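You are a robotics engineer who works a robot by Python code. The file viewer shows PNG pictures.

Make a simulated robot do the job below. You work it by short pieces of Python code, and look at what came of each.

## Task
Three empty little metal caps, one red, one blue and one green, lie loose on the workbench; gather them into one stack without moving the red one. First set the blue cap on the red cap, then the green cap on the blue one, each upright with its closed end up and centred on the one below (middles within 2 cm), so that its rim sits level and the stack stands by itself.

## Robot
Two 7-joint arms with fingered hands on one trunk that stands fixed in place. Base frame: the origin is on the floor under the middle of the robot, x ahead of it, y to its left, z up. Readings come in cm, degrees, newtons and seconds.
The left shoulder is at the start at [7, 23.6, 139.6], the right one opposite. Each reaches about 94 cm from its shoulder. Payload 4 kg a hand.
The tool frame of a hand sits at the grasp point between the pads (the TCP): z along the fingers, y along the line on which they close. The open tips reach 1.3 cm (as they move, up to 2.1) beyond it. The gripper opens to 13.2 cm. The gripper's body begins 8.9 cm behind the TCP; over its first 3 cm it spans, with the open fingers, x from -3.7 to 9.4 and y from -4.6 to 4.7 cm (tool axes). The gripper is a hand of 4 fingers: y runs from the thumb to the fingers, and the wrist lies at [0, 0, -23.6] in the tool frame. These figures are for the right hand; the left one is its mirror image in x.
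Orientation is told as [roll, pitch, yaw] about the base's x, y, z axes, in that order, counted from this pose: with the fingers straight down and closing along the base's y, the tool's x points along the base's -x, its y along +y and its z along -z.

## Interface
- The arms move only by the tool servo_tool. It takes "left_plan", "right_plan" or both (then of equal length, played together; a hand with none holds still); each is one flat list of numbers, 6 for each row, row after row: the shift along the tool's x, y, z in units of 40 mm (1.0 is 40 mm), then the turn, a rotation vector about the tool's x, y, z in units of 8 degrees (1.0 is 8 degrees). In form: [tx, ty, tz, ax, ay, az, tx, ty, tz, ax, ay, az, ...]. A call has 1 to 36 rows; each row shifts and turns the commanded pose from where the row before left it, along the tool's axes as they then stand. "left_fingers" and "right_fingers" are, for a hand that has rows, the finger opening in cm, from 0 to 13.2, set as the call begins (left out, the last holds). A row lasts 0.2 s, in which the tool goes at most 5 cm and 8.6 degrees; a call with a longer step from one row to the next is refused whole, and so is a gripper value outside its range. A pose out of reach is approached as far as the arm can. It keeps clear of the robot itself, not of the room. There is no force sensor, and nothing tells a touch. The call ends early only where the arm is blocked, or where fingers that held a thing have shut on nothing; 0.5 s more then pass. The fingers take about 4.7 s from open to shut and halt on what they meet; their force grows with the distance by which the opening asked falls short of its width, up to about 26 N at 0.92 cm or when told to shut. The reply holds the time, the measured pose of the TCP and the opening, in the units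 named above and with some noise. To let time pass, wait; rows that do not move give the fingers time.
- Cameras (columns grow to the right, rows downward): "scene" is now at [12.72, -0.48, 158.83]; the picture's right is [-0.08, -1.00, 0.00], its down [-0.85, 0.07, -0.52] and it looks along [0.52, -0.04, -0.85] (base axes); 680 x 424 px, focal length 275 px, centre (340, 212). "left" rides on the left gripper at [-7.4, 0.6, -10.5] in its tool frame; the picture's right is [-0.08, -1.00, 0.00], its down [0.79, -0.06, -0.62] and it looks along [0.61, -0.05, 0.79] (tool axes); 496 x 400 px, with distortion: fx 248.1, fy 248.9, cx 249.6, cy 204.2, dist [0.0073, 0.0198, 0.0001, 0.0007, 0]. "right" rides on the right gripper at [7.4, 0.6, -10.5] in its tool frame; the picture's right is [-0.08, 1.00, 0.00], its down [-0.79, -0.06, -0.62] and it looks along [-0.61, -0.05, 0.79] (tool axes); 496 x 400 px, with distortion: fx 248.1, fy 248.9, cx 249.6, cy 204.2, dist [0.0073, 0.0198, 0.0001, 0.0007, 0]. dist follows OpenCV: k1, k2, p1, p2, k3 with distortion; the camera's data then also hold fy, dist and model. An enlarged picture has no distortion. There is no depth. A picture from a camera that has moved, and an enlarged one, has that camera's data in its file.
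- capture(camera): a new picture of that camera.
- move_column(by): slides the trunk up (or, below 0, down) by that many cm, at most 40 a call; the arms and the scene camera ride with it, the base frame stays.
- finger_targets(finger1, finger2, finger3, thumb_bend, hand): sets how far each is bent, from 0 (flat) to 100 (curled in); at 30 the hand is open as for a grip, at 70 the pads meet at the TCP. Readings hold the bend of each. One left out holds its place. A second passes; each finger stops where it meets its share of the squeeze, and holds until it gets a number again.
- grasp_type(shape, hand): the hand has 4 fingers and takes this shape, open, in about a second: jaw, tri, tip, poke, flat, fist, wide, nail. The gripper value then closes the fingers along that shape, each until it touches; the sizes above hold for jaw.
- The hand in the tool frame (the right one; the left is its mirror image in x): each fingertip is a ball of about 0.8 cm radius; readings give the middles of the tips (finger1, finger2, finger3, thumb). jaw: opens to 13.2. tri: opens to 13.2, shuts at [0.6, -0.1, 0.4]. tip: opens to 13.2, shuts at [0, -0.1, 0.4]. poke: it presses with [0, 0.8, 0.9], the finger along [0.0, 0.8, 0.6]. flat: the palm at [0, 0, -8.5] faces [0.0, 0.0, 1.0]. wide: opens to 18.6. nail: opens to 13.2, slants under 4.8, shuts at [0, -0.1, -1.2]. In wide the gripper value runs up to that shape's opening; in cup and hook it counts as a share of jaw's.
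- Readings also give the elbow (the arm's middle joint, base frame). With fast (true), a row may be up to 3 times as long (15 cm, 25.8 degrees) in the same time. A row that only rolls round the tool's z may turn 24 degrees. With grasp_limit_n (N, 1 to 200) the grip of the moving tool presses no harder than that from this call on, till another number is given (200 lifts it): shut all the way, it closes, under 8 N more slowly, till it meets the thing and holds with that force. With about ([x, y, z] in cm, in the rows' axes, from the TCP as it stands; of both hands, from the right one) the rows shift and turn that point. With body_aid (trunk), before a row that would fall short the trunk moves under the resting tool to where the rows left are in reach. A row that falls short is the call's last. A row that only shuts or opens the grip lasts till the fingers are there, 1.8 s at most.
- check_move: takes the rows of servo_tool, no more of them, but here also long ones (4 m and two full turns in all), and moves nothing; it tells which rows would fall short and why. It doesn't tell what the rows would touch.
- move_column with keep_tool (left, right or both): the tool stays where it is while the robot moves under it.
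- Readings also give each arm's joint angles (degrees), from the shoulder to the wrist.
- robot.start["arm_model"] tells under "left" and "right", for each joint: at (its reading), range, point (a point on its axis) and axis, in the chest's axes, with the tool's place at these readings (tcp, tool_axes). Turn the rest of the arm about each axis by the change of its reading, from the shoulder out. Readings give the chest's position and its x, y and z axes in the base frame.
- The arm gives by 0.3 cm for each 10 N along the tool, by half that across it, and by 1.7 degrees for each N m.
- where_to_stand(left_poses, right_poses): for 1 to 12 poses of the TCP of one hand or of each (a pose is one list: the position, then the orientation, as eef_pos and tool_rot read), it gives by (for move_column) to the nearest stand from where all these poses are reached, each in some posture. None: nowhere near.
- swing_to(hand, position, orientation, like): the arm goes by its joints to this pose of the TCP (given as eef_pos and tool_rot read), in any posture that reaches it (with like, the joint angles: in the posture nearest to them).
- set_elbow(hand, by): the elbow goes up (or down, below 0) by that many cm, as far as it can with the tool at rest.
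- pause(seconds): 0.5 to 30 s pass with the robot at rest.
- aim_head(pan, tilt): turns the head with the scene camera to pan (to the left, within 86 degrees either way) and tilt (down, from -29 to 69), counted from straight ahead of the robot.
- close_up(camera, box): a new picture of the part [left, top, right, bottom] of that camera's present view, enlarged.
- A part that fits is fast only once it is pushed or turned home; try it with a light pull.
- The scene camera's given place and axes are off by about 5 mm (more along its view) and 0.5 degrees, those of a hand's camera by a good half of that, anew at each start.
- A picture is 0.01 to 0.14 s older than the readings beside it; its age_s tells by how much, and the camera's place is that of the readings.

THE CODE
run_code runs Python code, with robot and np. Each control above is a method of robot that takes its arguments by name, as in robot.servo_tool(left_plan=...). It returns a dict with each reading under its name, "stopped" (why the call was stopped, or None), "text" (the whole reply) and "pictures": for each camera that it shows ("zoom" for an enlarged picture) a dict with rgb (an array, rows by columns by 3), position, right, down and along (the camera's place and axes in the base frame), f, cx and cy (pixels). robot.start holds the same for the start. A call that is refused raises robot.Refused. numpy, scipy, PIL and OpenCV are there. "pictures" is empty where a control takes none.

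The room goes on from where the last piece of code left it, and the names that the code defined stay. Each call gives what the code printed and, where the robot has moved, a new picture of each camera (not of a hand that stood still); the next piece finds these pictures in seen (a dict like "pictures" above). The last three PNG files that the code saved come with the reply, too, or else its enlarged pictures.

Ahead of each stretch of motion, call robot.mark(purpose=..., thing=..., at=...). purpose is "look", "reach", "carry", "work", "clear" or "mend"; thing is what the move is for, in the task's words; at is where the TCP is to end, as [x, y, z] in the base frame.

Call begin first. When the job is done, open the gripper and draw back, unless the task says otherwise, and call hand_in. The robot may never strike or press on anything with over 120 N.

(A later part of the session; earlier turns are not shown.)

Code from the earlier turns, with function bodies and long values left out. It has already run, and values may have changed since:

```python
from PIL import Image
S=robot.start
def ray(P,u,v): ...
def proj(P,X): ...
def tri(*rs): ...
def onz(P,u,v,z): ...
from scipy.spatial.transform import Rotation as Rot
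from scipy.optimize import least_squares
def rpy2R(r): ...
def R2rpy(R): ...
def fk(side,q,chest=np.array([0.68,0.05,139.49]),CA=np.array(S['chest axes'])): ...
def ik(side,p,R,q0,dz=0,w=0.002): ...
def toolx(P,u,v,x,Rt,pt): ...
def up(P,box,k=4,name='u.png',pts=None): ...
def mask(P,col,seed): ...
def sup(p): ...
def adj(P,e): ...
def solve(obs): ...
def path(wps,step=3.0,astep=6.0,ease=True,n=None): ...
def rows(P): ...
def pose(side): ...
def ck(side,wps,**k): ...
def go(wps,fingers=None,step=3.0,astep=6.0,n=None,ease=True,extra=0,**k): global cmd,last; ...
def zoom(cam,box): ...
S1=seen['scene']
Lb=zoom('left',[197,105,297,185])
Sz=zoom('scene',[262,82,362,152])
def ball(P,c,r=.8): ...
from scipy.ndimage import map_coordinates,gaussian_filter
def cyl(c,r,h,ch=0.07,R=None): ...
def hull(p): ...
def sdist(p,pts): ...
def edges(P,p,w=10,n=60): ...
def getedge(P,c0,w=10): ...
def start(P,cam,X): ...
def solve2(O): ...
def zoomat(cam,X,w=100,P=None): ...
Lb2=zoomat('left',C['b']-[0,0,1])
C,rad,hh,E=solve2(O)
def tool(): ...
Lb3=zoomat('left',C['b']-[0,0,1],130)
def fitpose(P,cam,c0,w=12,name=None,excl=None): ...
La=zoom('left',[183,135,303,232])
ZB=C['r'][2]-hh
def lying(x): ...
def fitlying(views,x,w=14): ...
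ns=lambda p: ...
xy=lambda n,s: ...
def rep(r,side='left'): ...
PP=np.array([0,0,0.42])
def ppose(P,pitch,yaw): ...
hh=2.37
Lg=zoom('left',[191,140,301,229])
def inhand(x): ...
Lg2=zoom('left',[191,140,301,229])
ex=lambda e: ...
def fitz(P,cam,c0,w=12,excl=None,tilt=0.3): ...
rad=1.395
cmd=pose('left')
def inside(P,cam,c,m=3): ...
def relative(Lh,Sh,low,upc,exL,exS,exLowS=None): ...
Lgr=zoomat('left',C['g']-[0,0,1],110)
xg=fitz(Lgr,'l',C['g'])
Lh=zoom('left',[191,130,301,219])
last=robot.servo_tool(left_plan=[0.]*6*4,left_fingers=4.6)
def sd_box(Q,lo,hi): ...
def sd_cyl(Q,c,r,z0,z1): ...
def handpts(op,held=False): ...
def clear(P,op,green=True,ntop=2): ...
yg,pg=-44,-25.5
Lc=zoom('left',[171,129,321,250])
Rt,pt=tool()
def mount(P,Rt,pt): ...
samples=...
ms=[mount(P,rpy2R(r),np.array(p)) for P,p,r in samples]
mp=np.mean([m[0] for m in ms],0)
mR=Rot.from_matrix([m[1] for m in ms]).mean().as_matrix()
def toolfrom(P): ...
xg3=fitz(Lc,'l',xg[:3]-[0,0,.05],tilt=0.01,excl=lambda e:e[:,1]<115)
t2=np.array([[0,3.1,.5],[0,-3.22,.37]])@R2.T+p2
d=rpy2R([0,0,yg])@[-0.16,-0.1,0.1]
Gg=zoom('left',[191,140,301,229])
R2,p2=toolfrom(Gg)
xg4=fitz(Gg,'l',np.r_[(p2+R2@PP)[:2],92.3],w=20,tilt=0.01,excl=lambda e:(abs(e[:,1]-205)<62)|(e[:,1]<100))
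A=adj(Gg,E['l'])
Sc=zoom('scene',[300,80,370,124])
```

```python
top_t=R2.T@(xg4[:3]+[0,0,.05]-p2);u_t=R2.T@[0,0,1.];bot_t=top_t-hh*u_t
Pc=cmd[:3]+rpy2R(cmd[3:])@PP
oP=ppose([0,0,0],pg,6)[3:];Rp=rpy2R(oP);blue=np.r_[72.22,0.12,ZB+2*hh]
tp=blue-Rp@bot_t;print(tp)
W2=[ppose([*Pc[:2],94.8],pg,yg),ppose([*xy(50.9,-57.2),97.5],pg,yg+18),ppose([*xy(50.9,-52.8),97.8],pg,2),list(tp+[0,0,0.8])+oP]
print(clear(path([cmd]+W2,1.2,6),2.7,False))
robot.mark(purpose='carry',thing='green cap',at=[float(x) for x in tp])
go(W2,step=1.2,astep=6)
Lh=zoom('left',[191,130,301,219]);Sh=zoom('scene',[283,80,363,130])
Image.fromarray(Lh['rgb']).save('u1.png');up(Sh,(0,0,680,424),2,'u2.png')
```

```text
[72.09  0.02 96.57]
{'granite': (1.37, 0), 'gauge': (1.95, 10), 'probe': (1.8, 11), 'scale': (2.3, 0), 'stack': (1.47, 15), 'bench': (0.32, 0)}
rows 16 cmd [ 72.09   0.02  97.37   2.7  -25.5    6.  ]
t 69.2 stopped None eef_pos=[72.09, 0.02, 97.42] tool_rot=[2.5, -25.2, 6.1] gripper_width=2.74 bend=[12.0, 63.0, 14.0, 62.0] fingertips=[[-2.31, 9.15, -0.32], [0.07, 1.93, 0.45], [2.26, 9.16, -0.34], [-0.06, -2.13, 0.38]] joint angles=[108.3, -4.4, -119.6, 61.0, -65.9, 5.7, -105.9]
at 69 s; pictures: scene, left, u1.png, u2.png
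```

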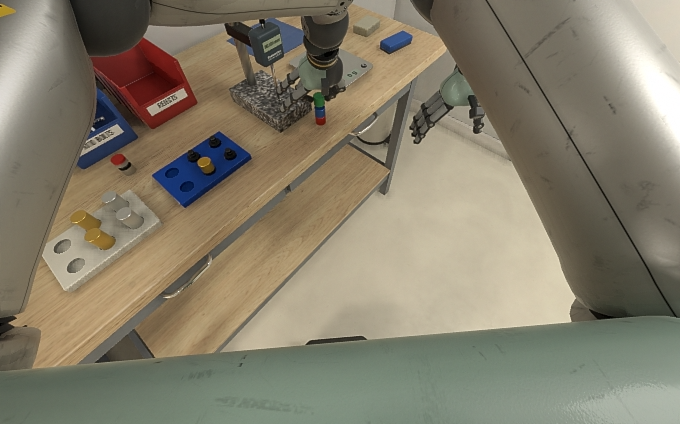

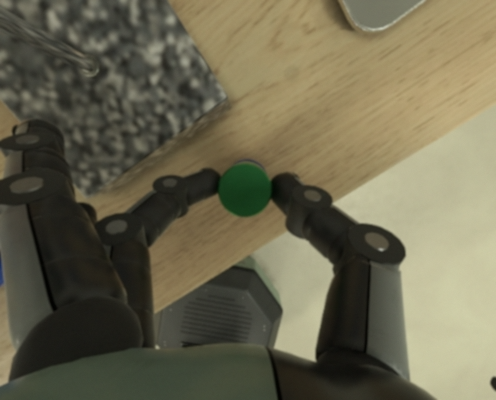

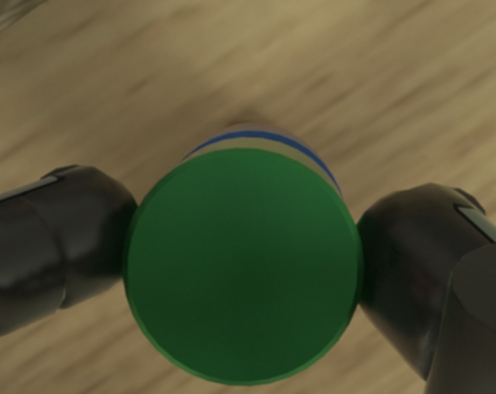

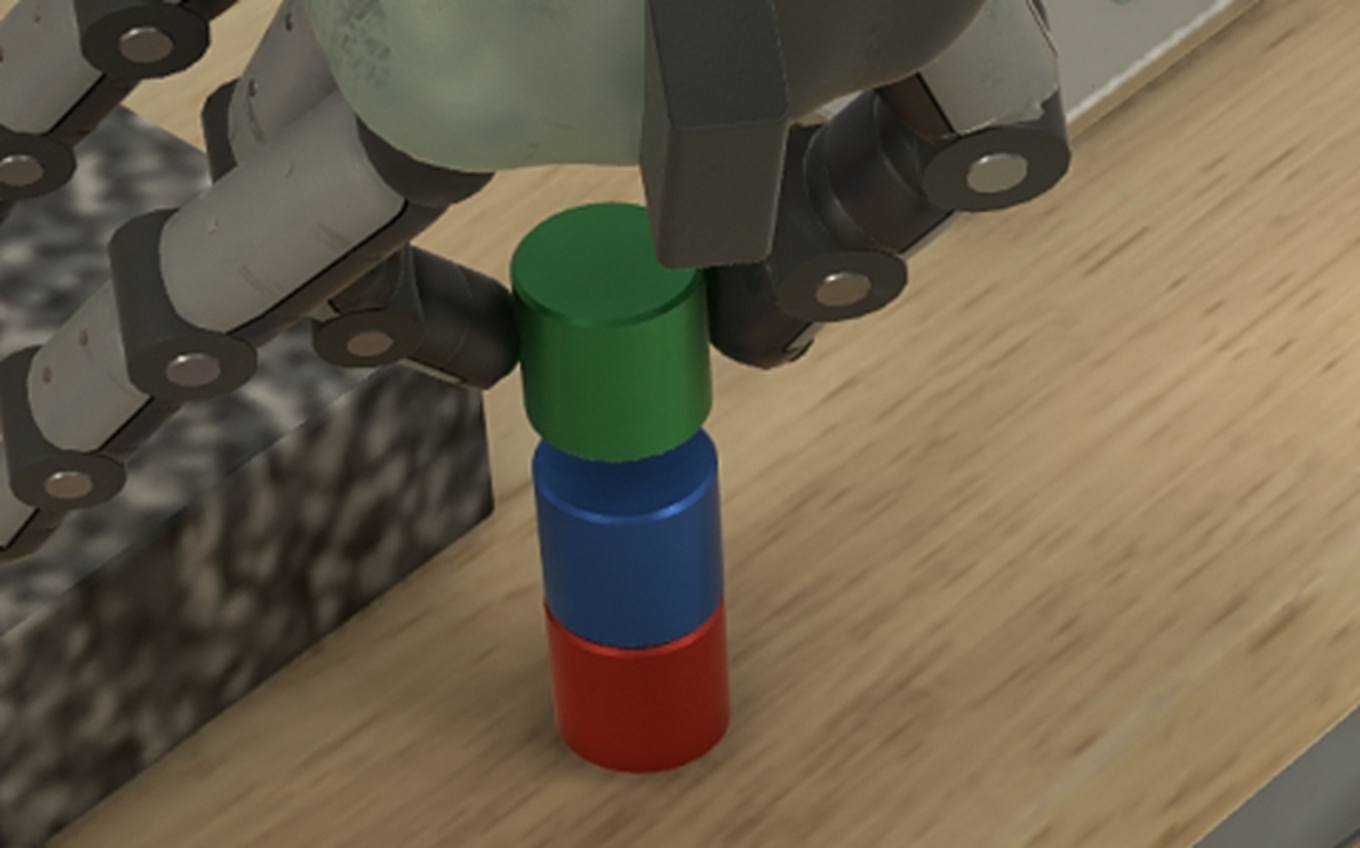

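```python
R2,p2=toolfrom(Lh);A=adj(Lh,E['l'])
gt=p2+R2@top_t
xu=fitz(Lh,'l',gt,w=10,tilt=0.01,excl=lambda e:(abs(e[:,1]-250)<62)|(e[:,1]<160))
# arcs of blue's top edge and green's rim in the hand picture
a=gaussian_filter(Lh['rgb'].astype(float),(.7,.7,0));bm=a[...,2]>1.05*a[...,0]
cols=[u for u in range(198,330,4) if bm[110:200,u].any()]
arcb=np.array([[u+.5,110+np.where(bm[110:200,u])[0].min()] for u in cols]);arcg=np.array([[u+.5,111+np.where(bm[110:200,u])[0].max()] for u in cols])
def circ(pts,z,c0):
    W=np.array([onz(A,u,v,z)[:2] for u,v in pts]);s=least_squares(lambda c:np.linalg.norm(W-c,axis=1)-rad,c0);return s.x,s.fun.std()
cb=circ(arcb,blue[2]-.08,blue[:2]);cg=circ(arcg,gt[2]-hh,blue[:2]);print(cb,cg,xu)
su=fitz(Sh,'s',gt+[.2,-.05,0],w=8,tilt=.02,excl=lambda e:((e[:,1]>135)&(e[:,1]<185))|((e[:,0]>318)&(e[:,1]<185)))
sb=fitz(Sh,'s',blue+[.2,-.1,0],w=6,tilt=.02,excl=inside(Sh,'s',su[:3],4))
As=adj(Sh,E['s']);rs=[]
for Q,b,l in((A,np.r_[cg[0],gt[2]-hh],np.r_[cb[0],blue[2]]),(As,su[:3]-[0,0,hh],sb[:3])):
    d=b-Q['position'];rs.append((Q['position']-l,d/np.linalg.norm(d)));print(b-l)
rel=tri(*rs);print(rel)
up(Sh,(200,80,440,400),3,'u2.png',np.r_[proj(As,cyl(su[:3],rad,hh))[120::4],proj(As,cyl(sb[:3],rad,hh))[120::4]])
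```

```text
fitz [72.25  0.16 -0.   -0.  ] n 42 med 0.26 sd 0.82
(array([72.32,  0.13]), np.float64(0.004664252636446347)) (array([71.57, -0.19]), np.float64(0.08386574564638344)) [72.25  0.16 98.01 -0.   -0.  ]
fitz [72.59 -0.01 -0.   -0.  ] n 55 med 0.02 sd 0.28
fitz [72.2  -0.03  0.    0.  ] n 68 med -0.21 sd 1.0
[-0.75 -0.32  0.91]
[0.39 0.02 0.91]
(array([-0.61, -0.14,  1.68]), [np.float64(0.1482459917605129), np.float64(0.1482459917605129)])
at 69 s; pictures: u2.png
```

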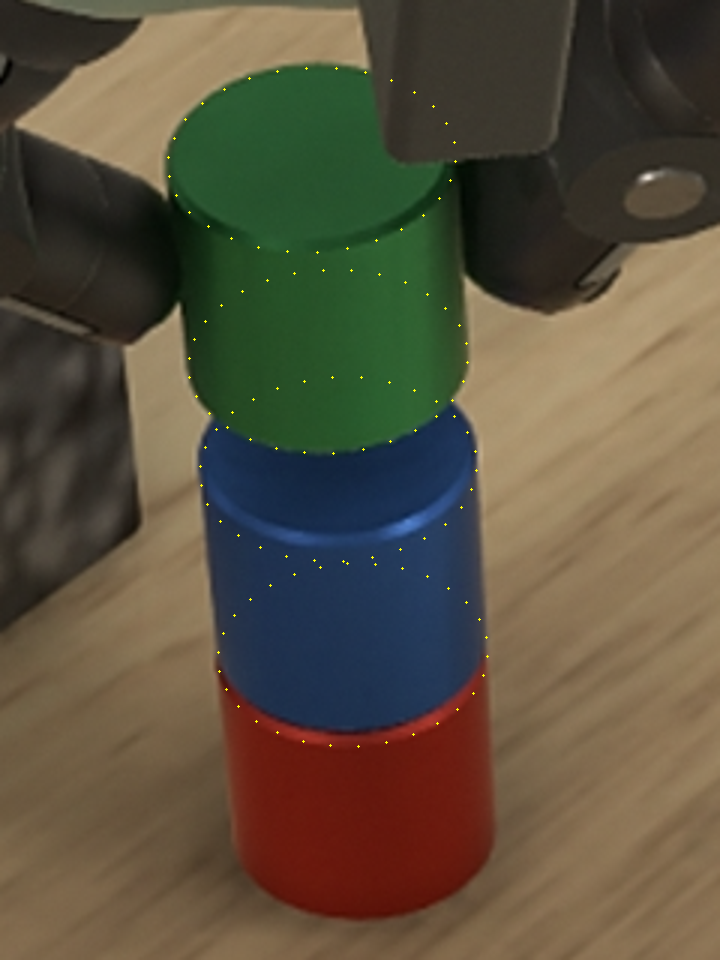

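```python
bm=(a[...,2]>1.05*a[...,0])&(a[...,2]>a[...,1])
cols=[u for u in range(198,330,4) if bm[110:200,u].any()]
arcb=np.array([[u+.5,110+np.where(bm[110:200,u])[0].min()] for u in cols]);arcg=np.array([[u+.5,111+np.where(bm[110:200,u])[0].max()] for u in cols])
cb=circ(arcb,blue[2]-.08,blue[:2]);cg=circ(arcg,gt[2]-hh,blue[:2]);print(cb,cg)
s=gaussian_filter(Sh['rgb'].astype(float),(.7,.7,0))
def lowarc(m,us): return np.array([[u+.5,1+np.where(m[:,u])[0].max()] for u in us])
def circS(pts,z):
    W=np.array([onz(As,u,v,z)[:2] for u,v in pts]);r=least_squares(lambda c:np.linalg.norm(W-c,axis=1)-rad,blue[:2]);print(r.x,r.fun.std());return np.r_[r.x,z]
sg=circS(lowarc((s[...,1]>1.3*s[...,0])&(s[...,1]>s[...,2]),range(274,346,3)),gt[2]-hh)
sbb=circS(lowarc((s[...,2]>1.2*s[...,0])&(s[...,2]>1.2*s[...,1]),range(284,352,3)),ZB+hh)
sr=circS(lowarc(s[...,0]>2*s[...,1],range(288,356,3)),ZB)
rs=[]
for Q,b,l in((A,np.r_[cg[0],gt[2]-hh],np.r_[cb[0],blue[2]]),(As,sg,sbb+[0,0,hh])):
    d=b-Q['position'];rs.append((Q['position']-l,d/np.linalg.norm(d)));print(b-l)
rel=tri(*rs);print(rel,'blue-red',sbb-sr)
```

```text
(array([72.32,  0.13]), np.float64(0.004664252636446347)) (array([72.27,  0.14]), np.float64(0.0037070711836143114))
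[72.57 -0.01] 0.010052484601429641
[72.44 -0.03] 0.009733020780342279
[72.3  -0.01] 0.012259340484527105
[-0.05  0.01  0.91]
[0.12 0.02 0.91]
(array([-0.03,  0.02,  1.03]), [np.float64(0.0016223867600606043), np.float64(0.0016223867600605086)]) blue-red [ 0.15 -0.03  2.37]
at 69 s; pictures: none, as the robot has not moved
```

```python
go([list(cmd[:3]+[-0.02,0,-1.0])+oP],n=5)
Lh=zoom('left',[191,130,301,219]);Sh=zoom('scene',[283,80,363,130]);As=adj(Sh,E['s'])
s=gaussian_filter(Sh['rgb'].astype(float),(.7,.7,0))
sg=circS(lowarc((s[...,1]>1.3*s[...,0])&(s[...,1]>s[...,2]),range(278,348,3)),ZB+2*hh)
sbb=circS(lowarc((s[...,2]>1.2*s[...,0])&(s[...,2]>1.2*s[...,1]),range(284,352,3)),ZB+hh)
sr=circS(lowarc(s[...,0]>2*s[...,1],range(288,356,3)),ZB)
Image.fromarray(Lh['rgb']).save('u1.png');up(Sh,(180,80,460,400),3,'u2.png')
```

```text
rows 5 cmd [ 72.07   0.02  96.37   2.7  -25.5    6.  ]
t 70.4 stopped None eef_pos=[72.13, -0.01, 96.51] tool_rot=[2.5, -25.2, 6.1] gripper_width=2.74 bend=[12.0, 63.0, 14.0, 62.0] fingertips=[[-2.31, 9.15, -0.32], [0.07, 1.93, 0.45], [2.26, 9.16, -0.34], [-0.06, -2.13, 0.38]] joint angles=[107.3, -4.4, -119.9, 61.1, -65.2, 4.9, -105.7]
[72.44 -0.01] 0.013326450520795292
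[72.47 -0.02] 0.0143210839936577
[72.31  0.  ] 0.013541578816462183
at 70 s; pictures: scene, left, u1.png, u2.png
```

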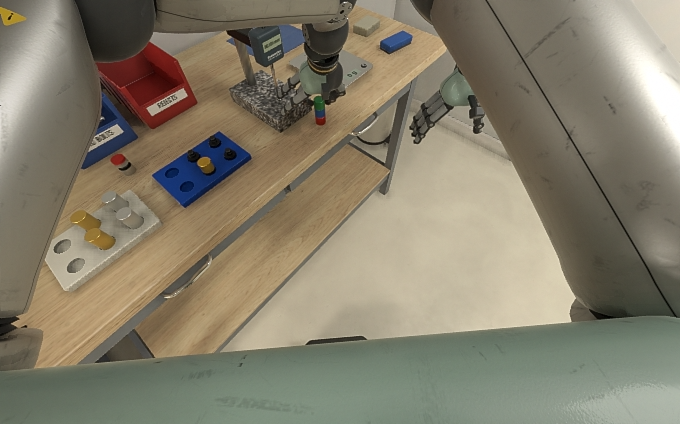

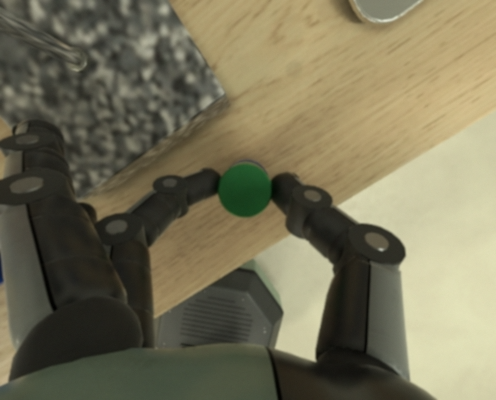

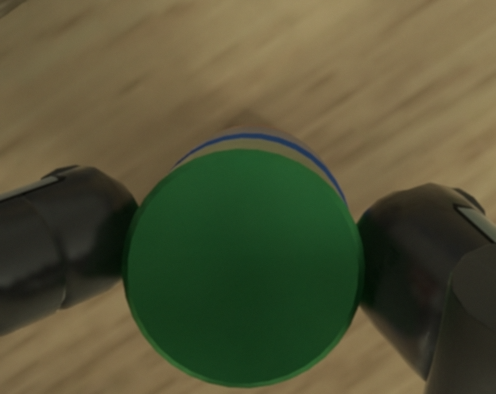

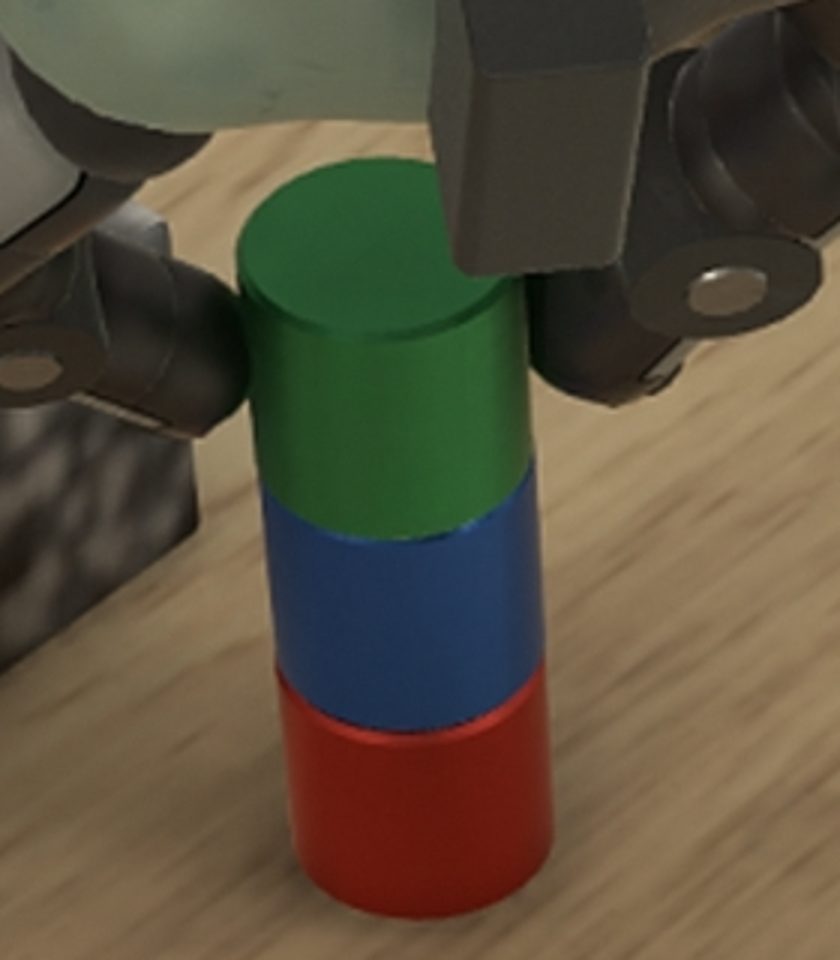

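```python
W3=[list(cmd[:3]+[-1.3,-0.3,3.2])+oP,[63.0,0.5,107.0,1.0,-22,6]]
P=path([cmd]+W3,1.8,6);print(clear(P,5.5,False,3),clear(P[2:],10,False,3))
pl=[0.]*6*5+rows(P);t=robot.check_move(left_plan=pl)['text'];print(t)
if 'every row' in t:
    robot.mark(purpose='clear',thing='green cap',at=[63.0,0.5,107.0])
    last=robot.servo_tool(left_plan=pl,left_fingers=10.0);cmd=P[-1];rep(last)
    last=robot.pause(seconds=1.5)
    Sf=robot.capture(camera='scene')['pictures']['scene']
    Sh=zoom('scene',[283,80,363,130]);Image.fromarray(Sh['rgb']).save('u2.png')
    Lw=robot.capture(camera='left')['pictures']['left']
    Lh=zoomat('left',blue-[0,0,1],100,P=Lw);Image.fromarray(Lh['rgb']).save('u1.png')
```

```text
{'granite': (1.72, 0), 'gauge': (2.46, 3), 'probe': (3.23, 0), 'scale': (11.07, 0), 'stack': (1.17, 1), 'bench': (4.95, 0)} {'granite': (3.87, 0), 'gauge': (2.46, 1), 'probe': (4.01, 0), 'scale': (12.13, 0), 'stack': (3.53, 0), 'bench': (6.92, 0)}
every row is in reach
left fingertips at the last pose, as now bent (base frame): [[64.0, 9.8, 108.5], [63.0, 2.5, 106.7], [59.8, 9.2, 106.7], [63.4, -1.7, 106.8]]
t 76.6 stopped None eef_pos=[62.91, 0.58, 107.11] tool_rot=[1.0, -21.5, 6.0] gripper_width=9.85 bend=[2.0, 40.0, 1.0, 40.0] fingertips=[[-2.27, 10.11, -1.14], [0.05, 5.69, 0.51], [2.3, 10.26, -1.13], [0.04, -5.85, 0.39]] joint angles=[123.7, 3.9, -114.5, 84.4, -70.7, 13.7, -94.3]
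at 78 s; pictures: scene, left, u2.png, u1.png
```

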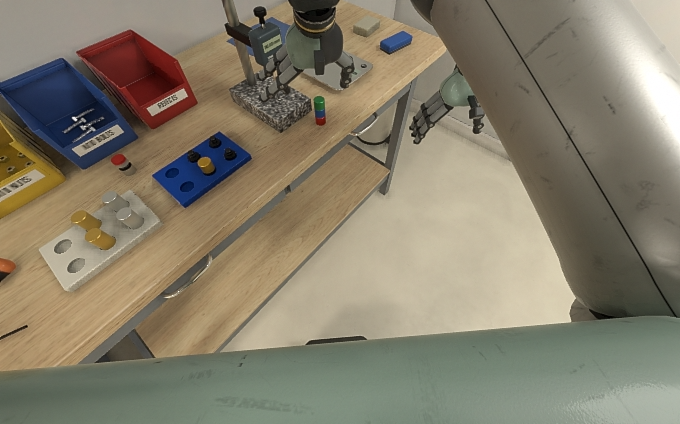

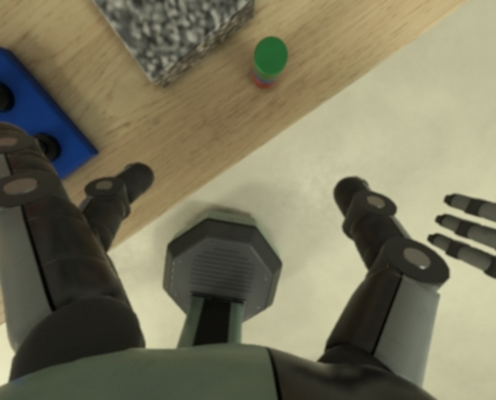

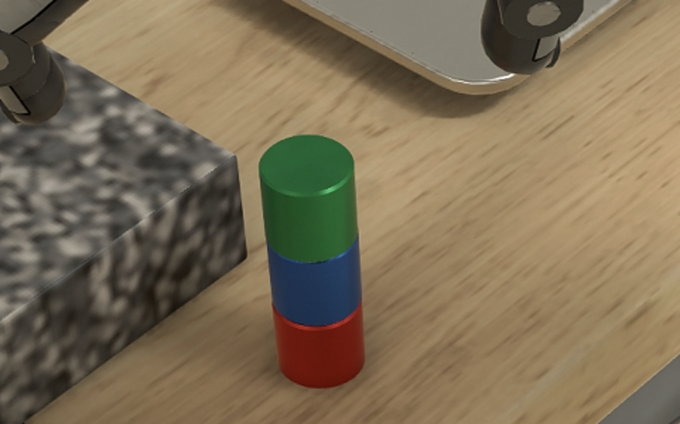

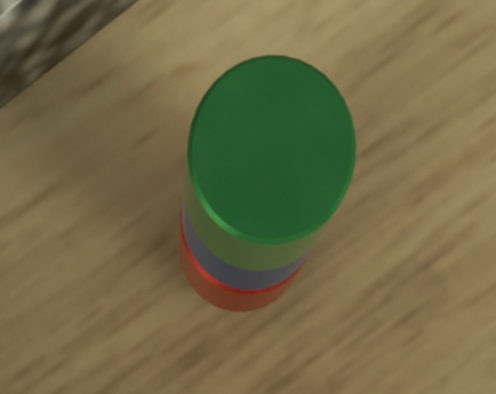

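```python
As=adj(Sh,E['s']);s=gaussian_filter(Sh['rgb'].astype(float),(.7,.7,0))
sg=circS(lowarc((s[...,1]>1.3*s[...,0])&(s[...,1]>s[...,2]),range(278,348,3)),ZB+2*hh)
sbb=circS(lowarc((s[...,2]>1.2*s[...,0])&(s[...,2]>1.2*s[...,1]),range(284,352,3)),ZB+hh)
sr=circS(lowarc(s[...,0]>2*s[...,1],range(288,356,3)),ZB)
As=adj(Sz,E['s']);s=gaussian_filter(Sz['rgb'].astype(float),(.7,.7,0))
sr0=circS(lowarc(s[...,0]>2*s[...,1],range(366,418,3)),ZB)
print('green-blue',(sg-sbb)[:2],'blue-red',(sbb-sr)[:2],'red moved',(sr-sr0)[:2])
Image.fromarray(np.vstack([S1['rgb'][:330,:480],Sf['rgb'][:330,:480]])).save('cmp.png')
```

```text
[72.41  0.01] 0.018726467580779275
[72.44 -0.01] 0.011771288665626043
[72.3   0.01] 0.009025621854862024
[72.32  0.03] 0.013377567116704667
green-blue [-0.03  0.02] blue-red [ 0.14 -0.02] red moved [-0.02 -0.02]
at 78 s; pictures: cmp.png
```

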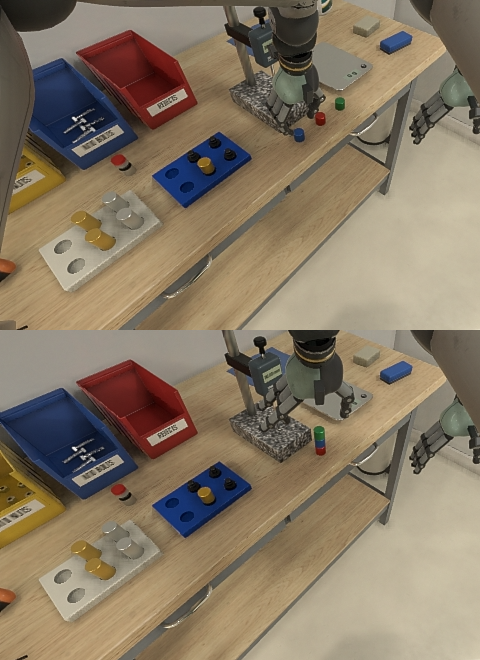

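Request:
hand_in()

```text
Handed in.
```

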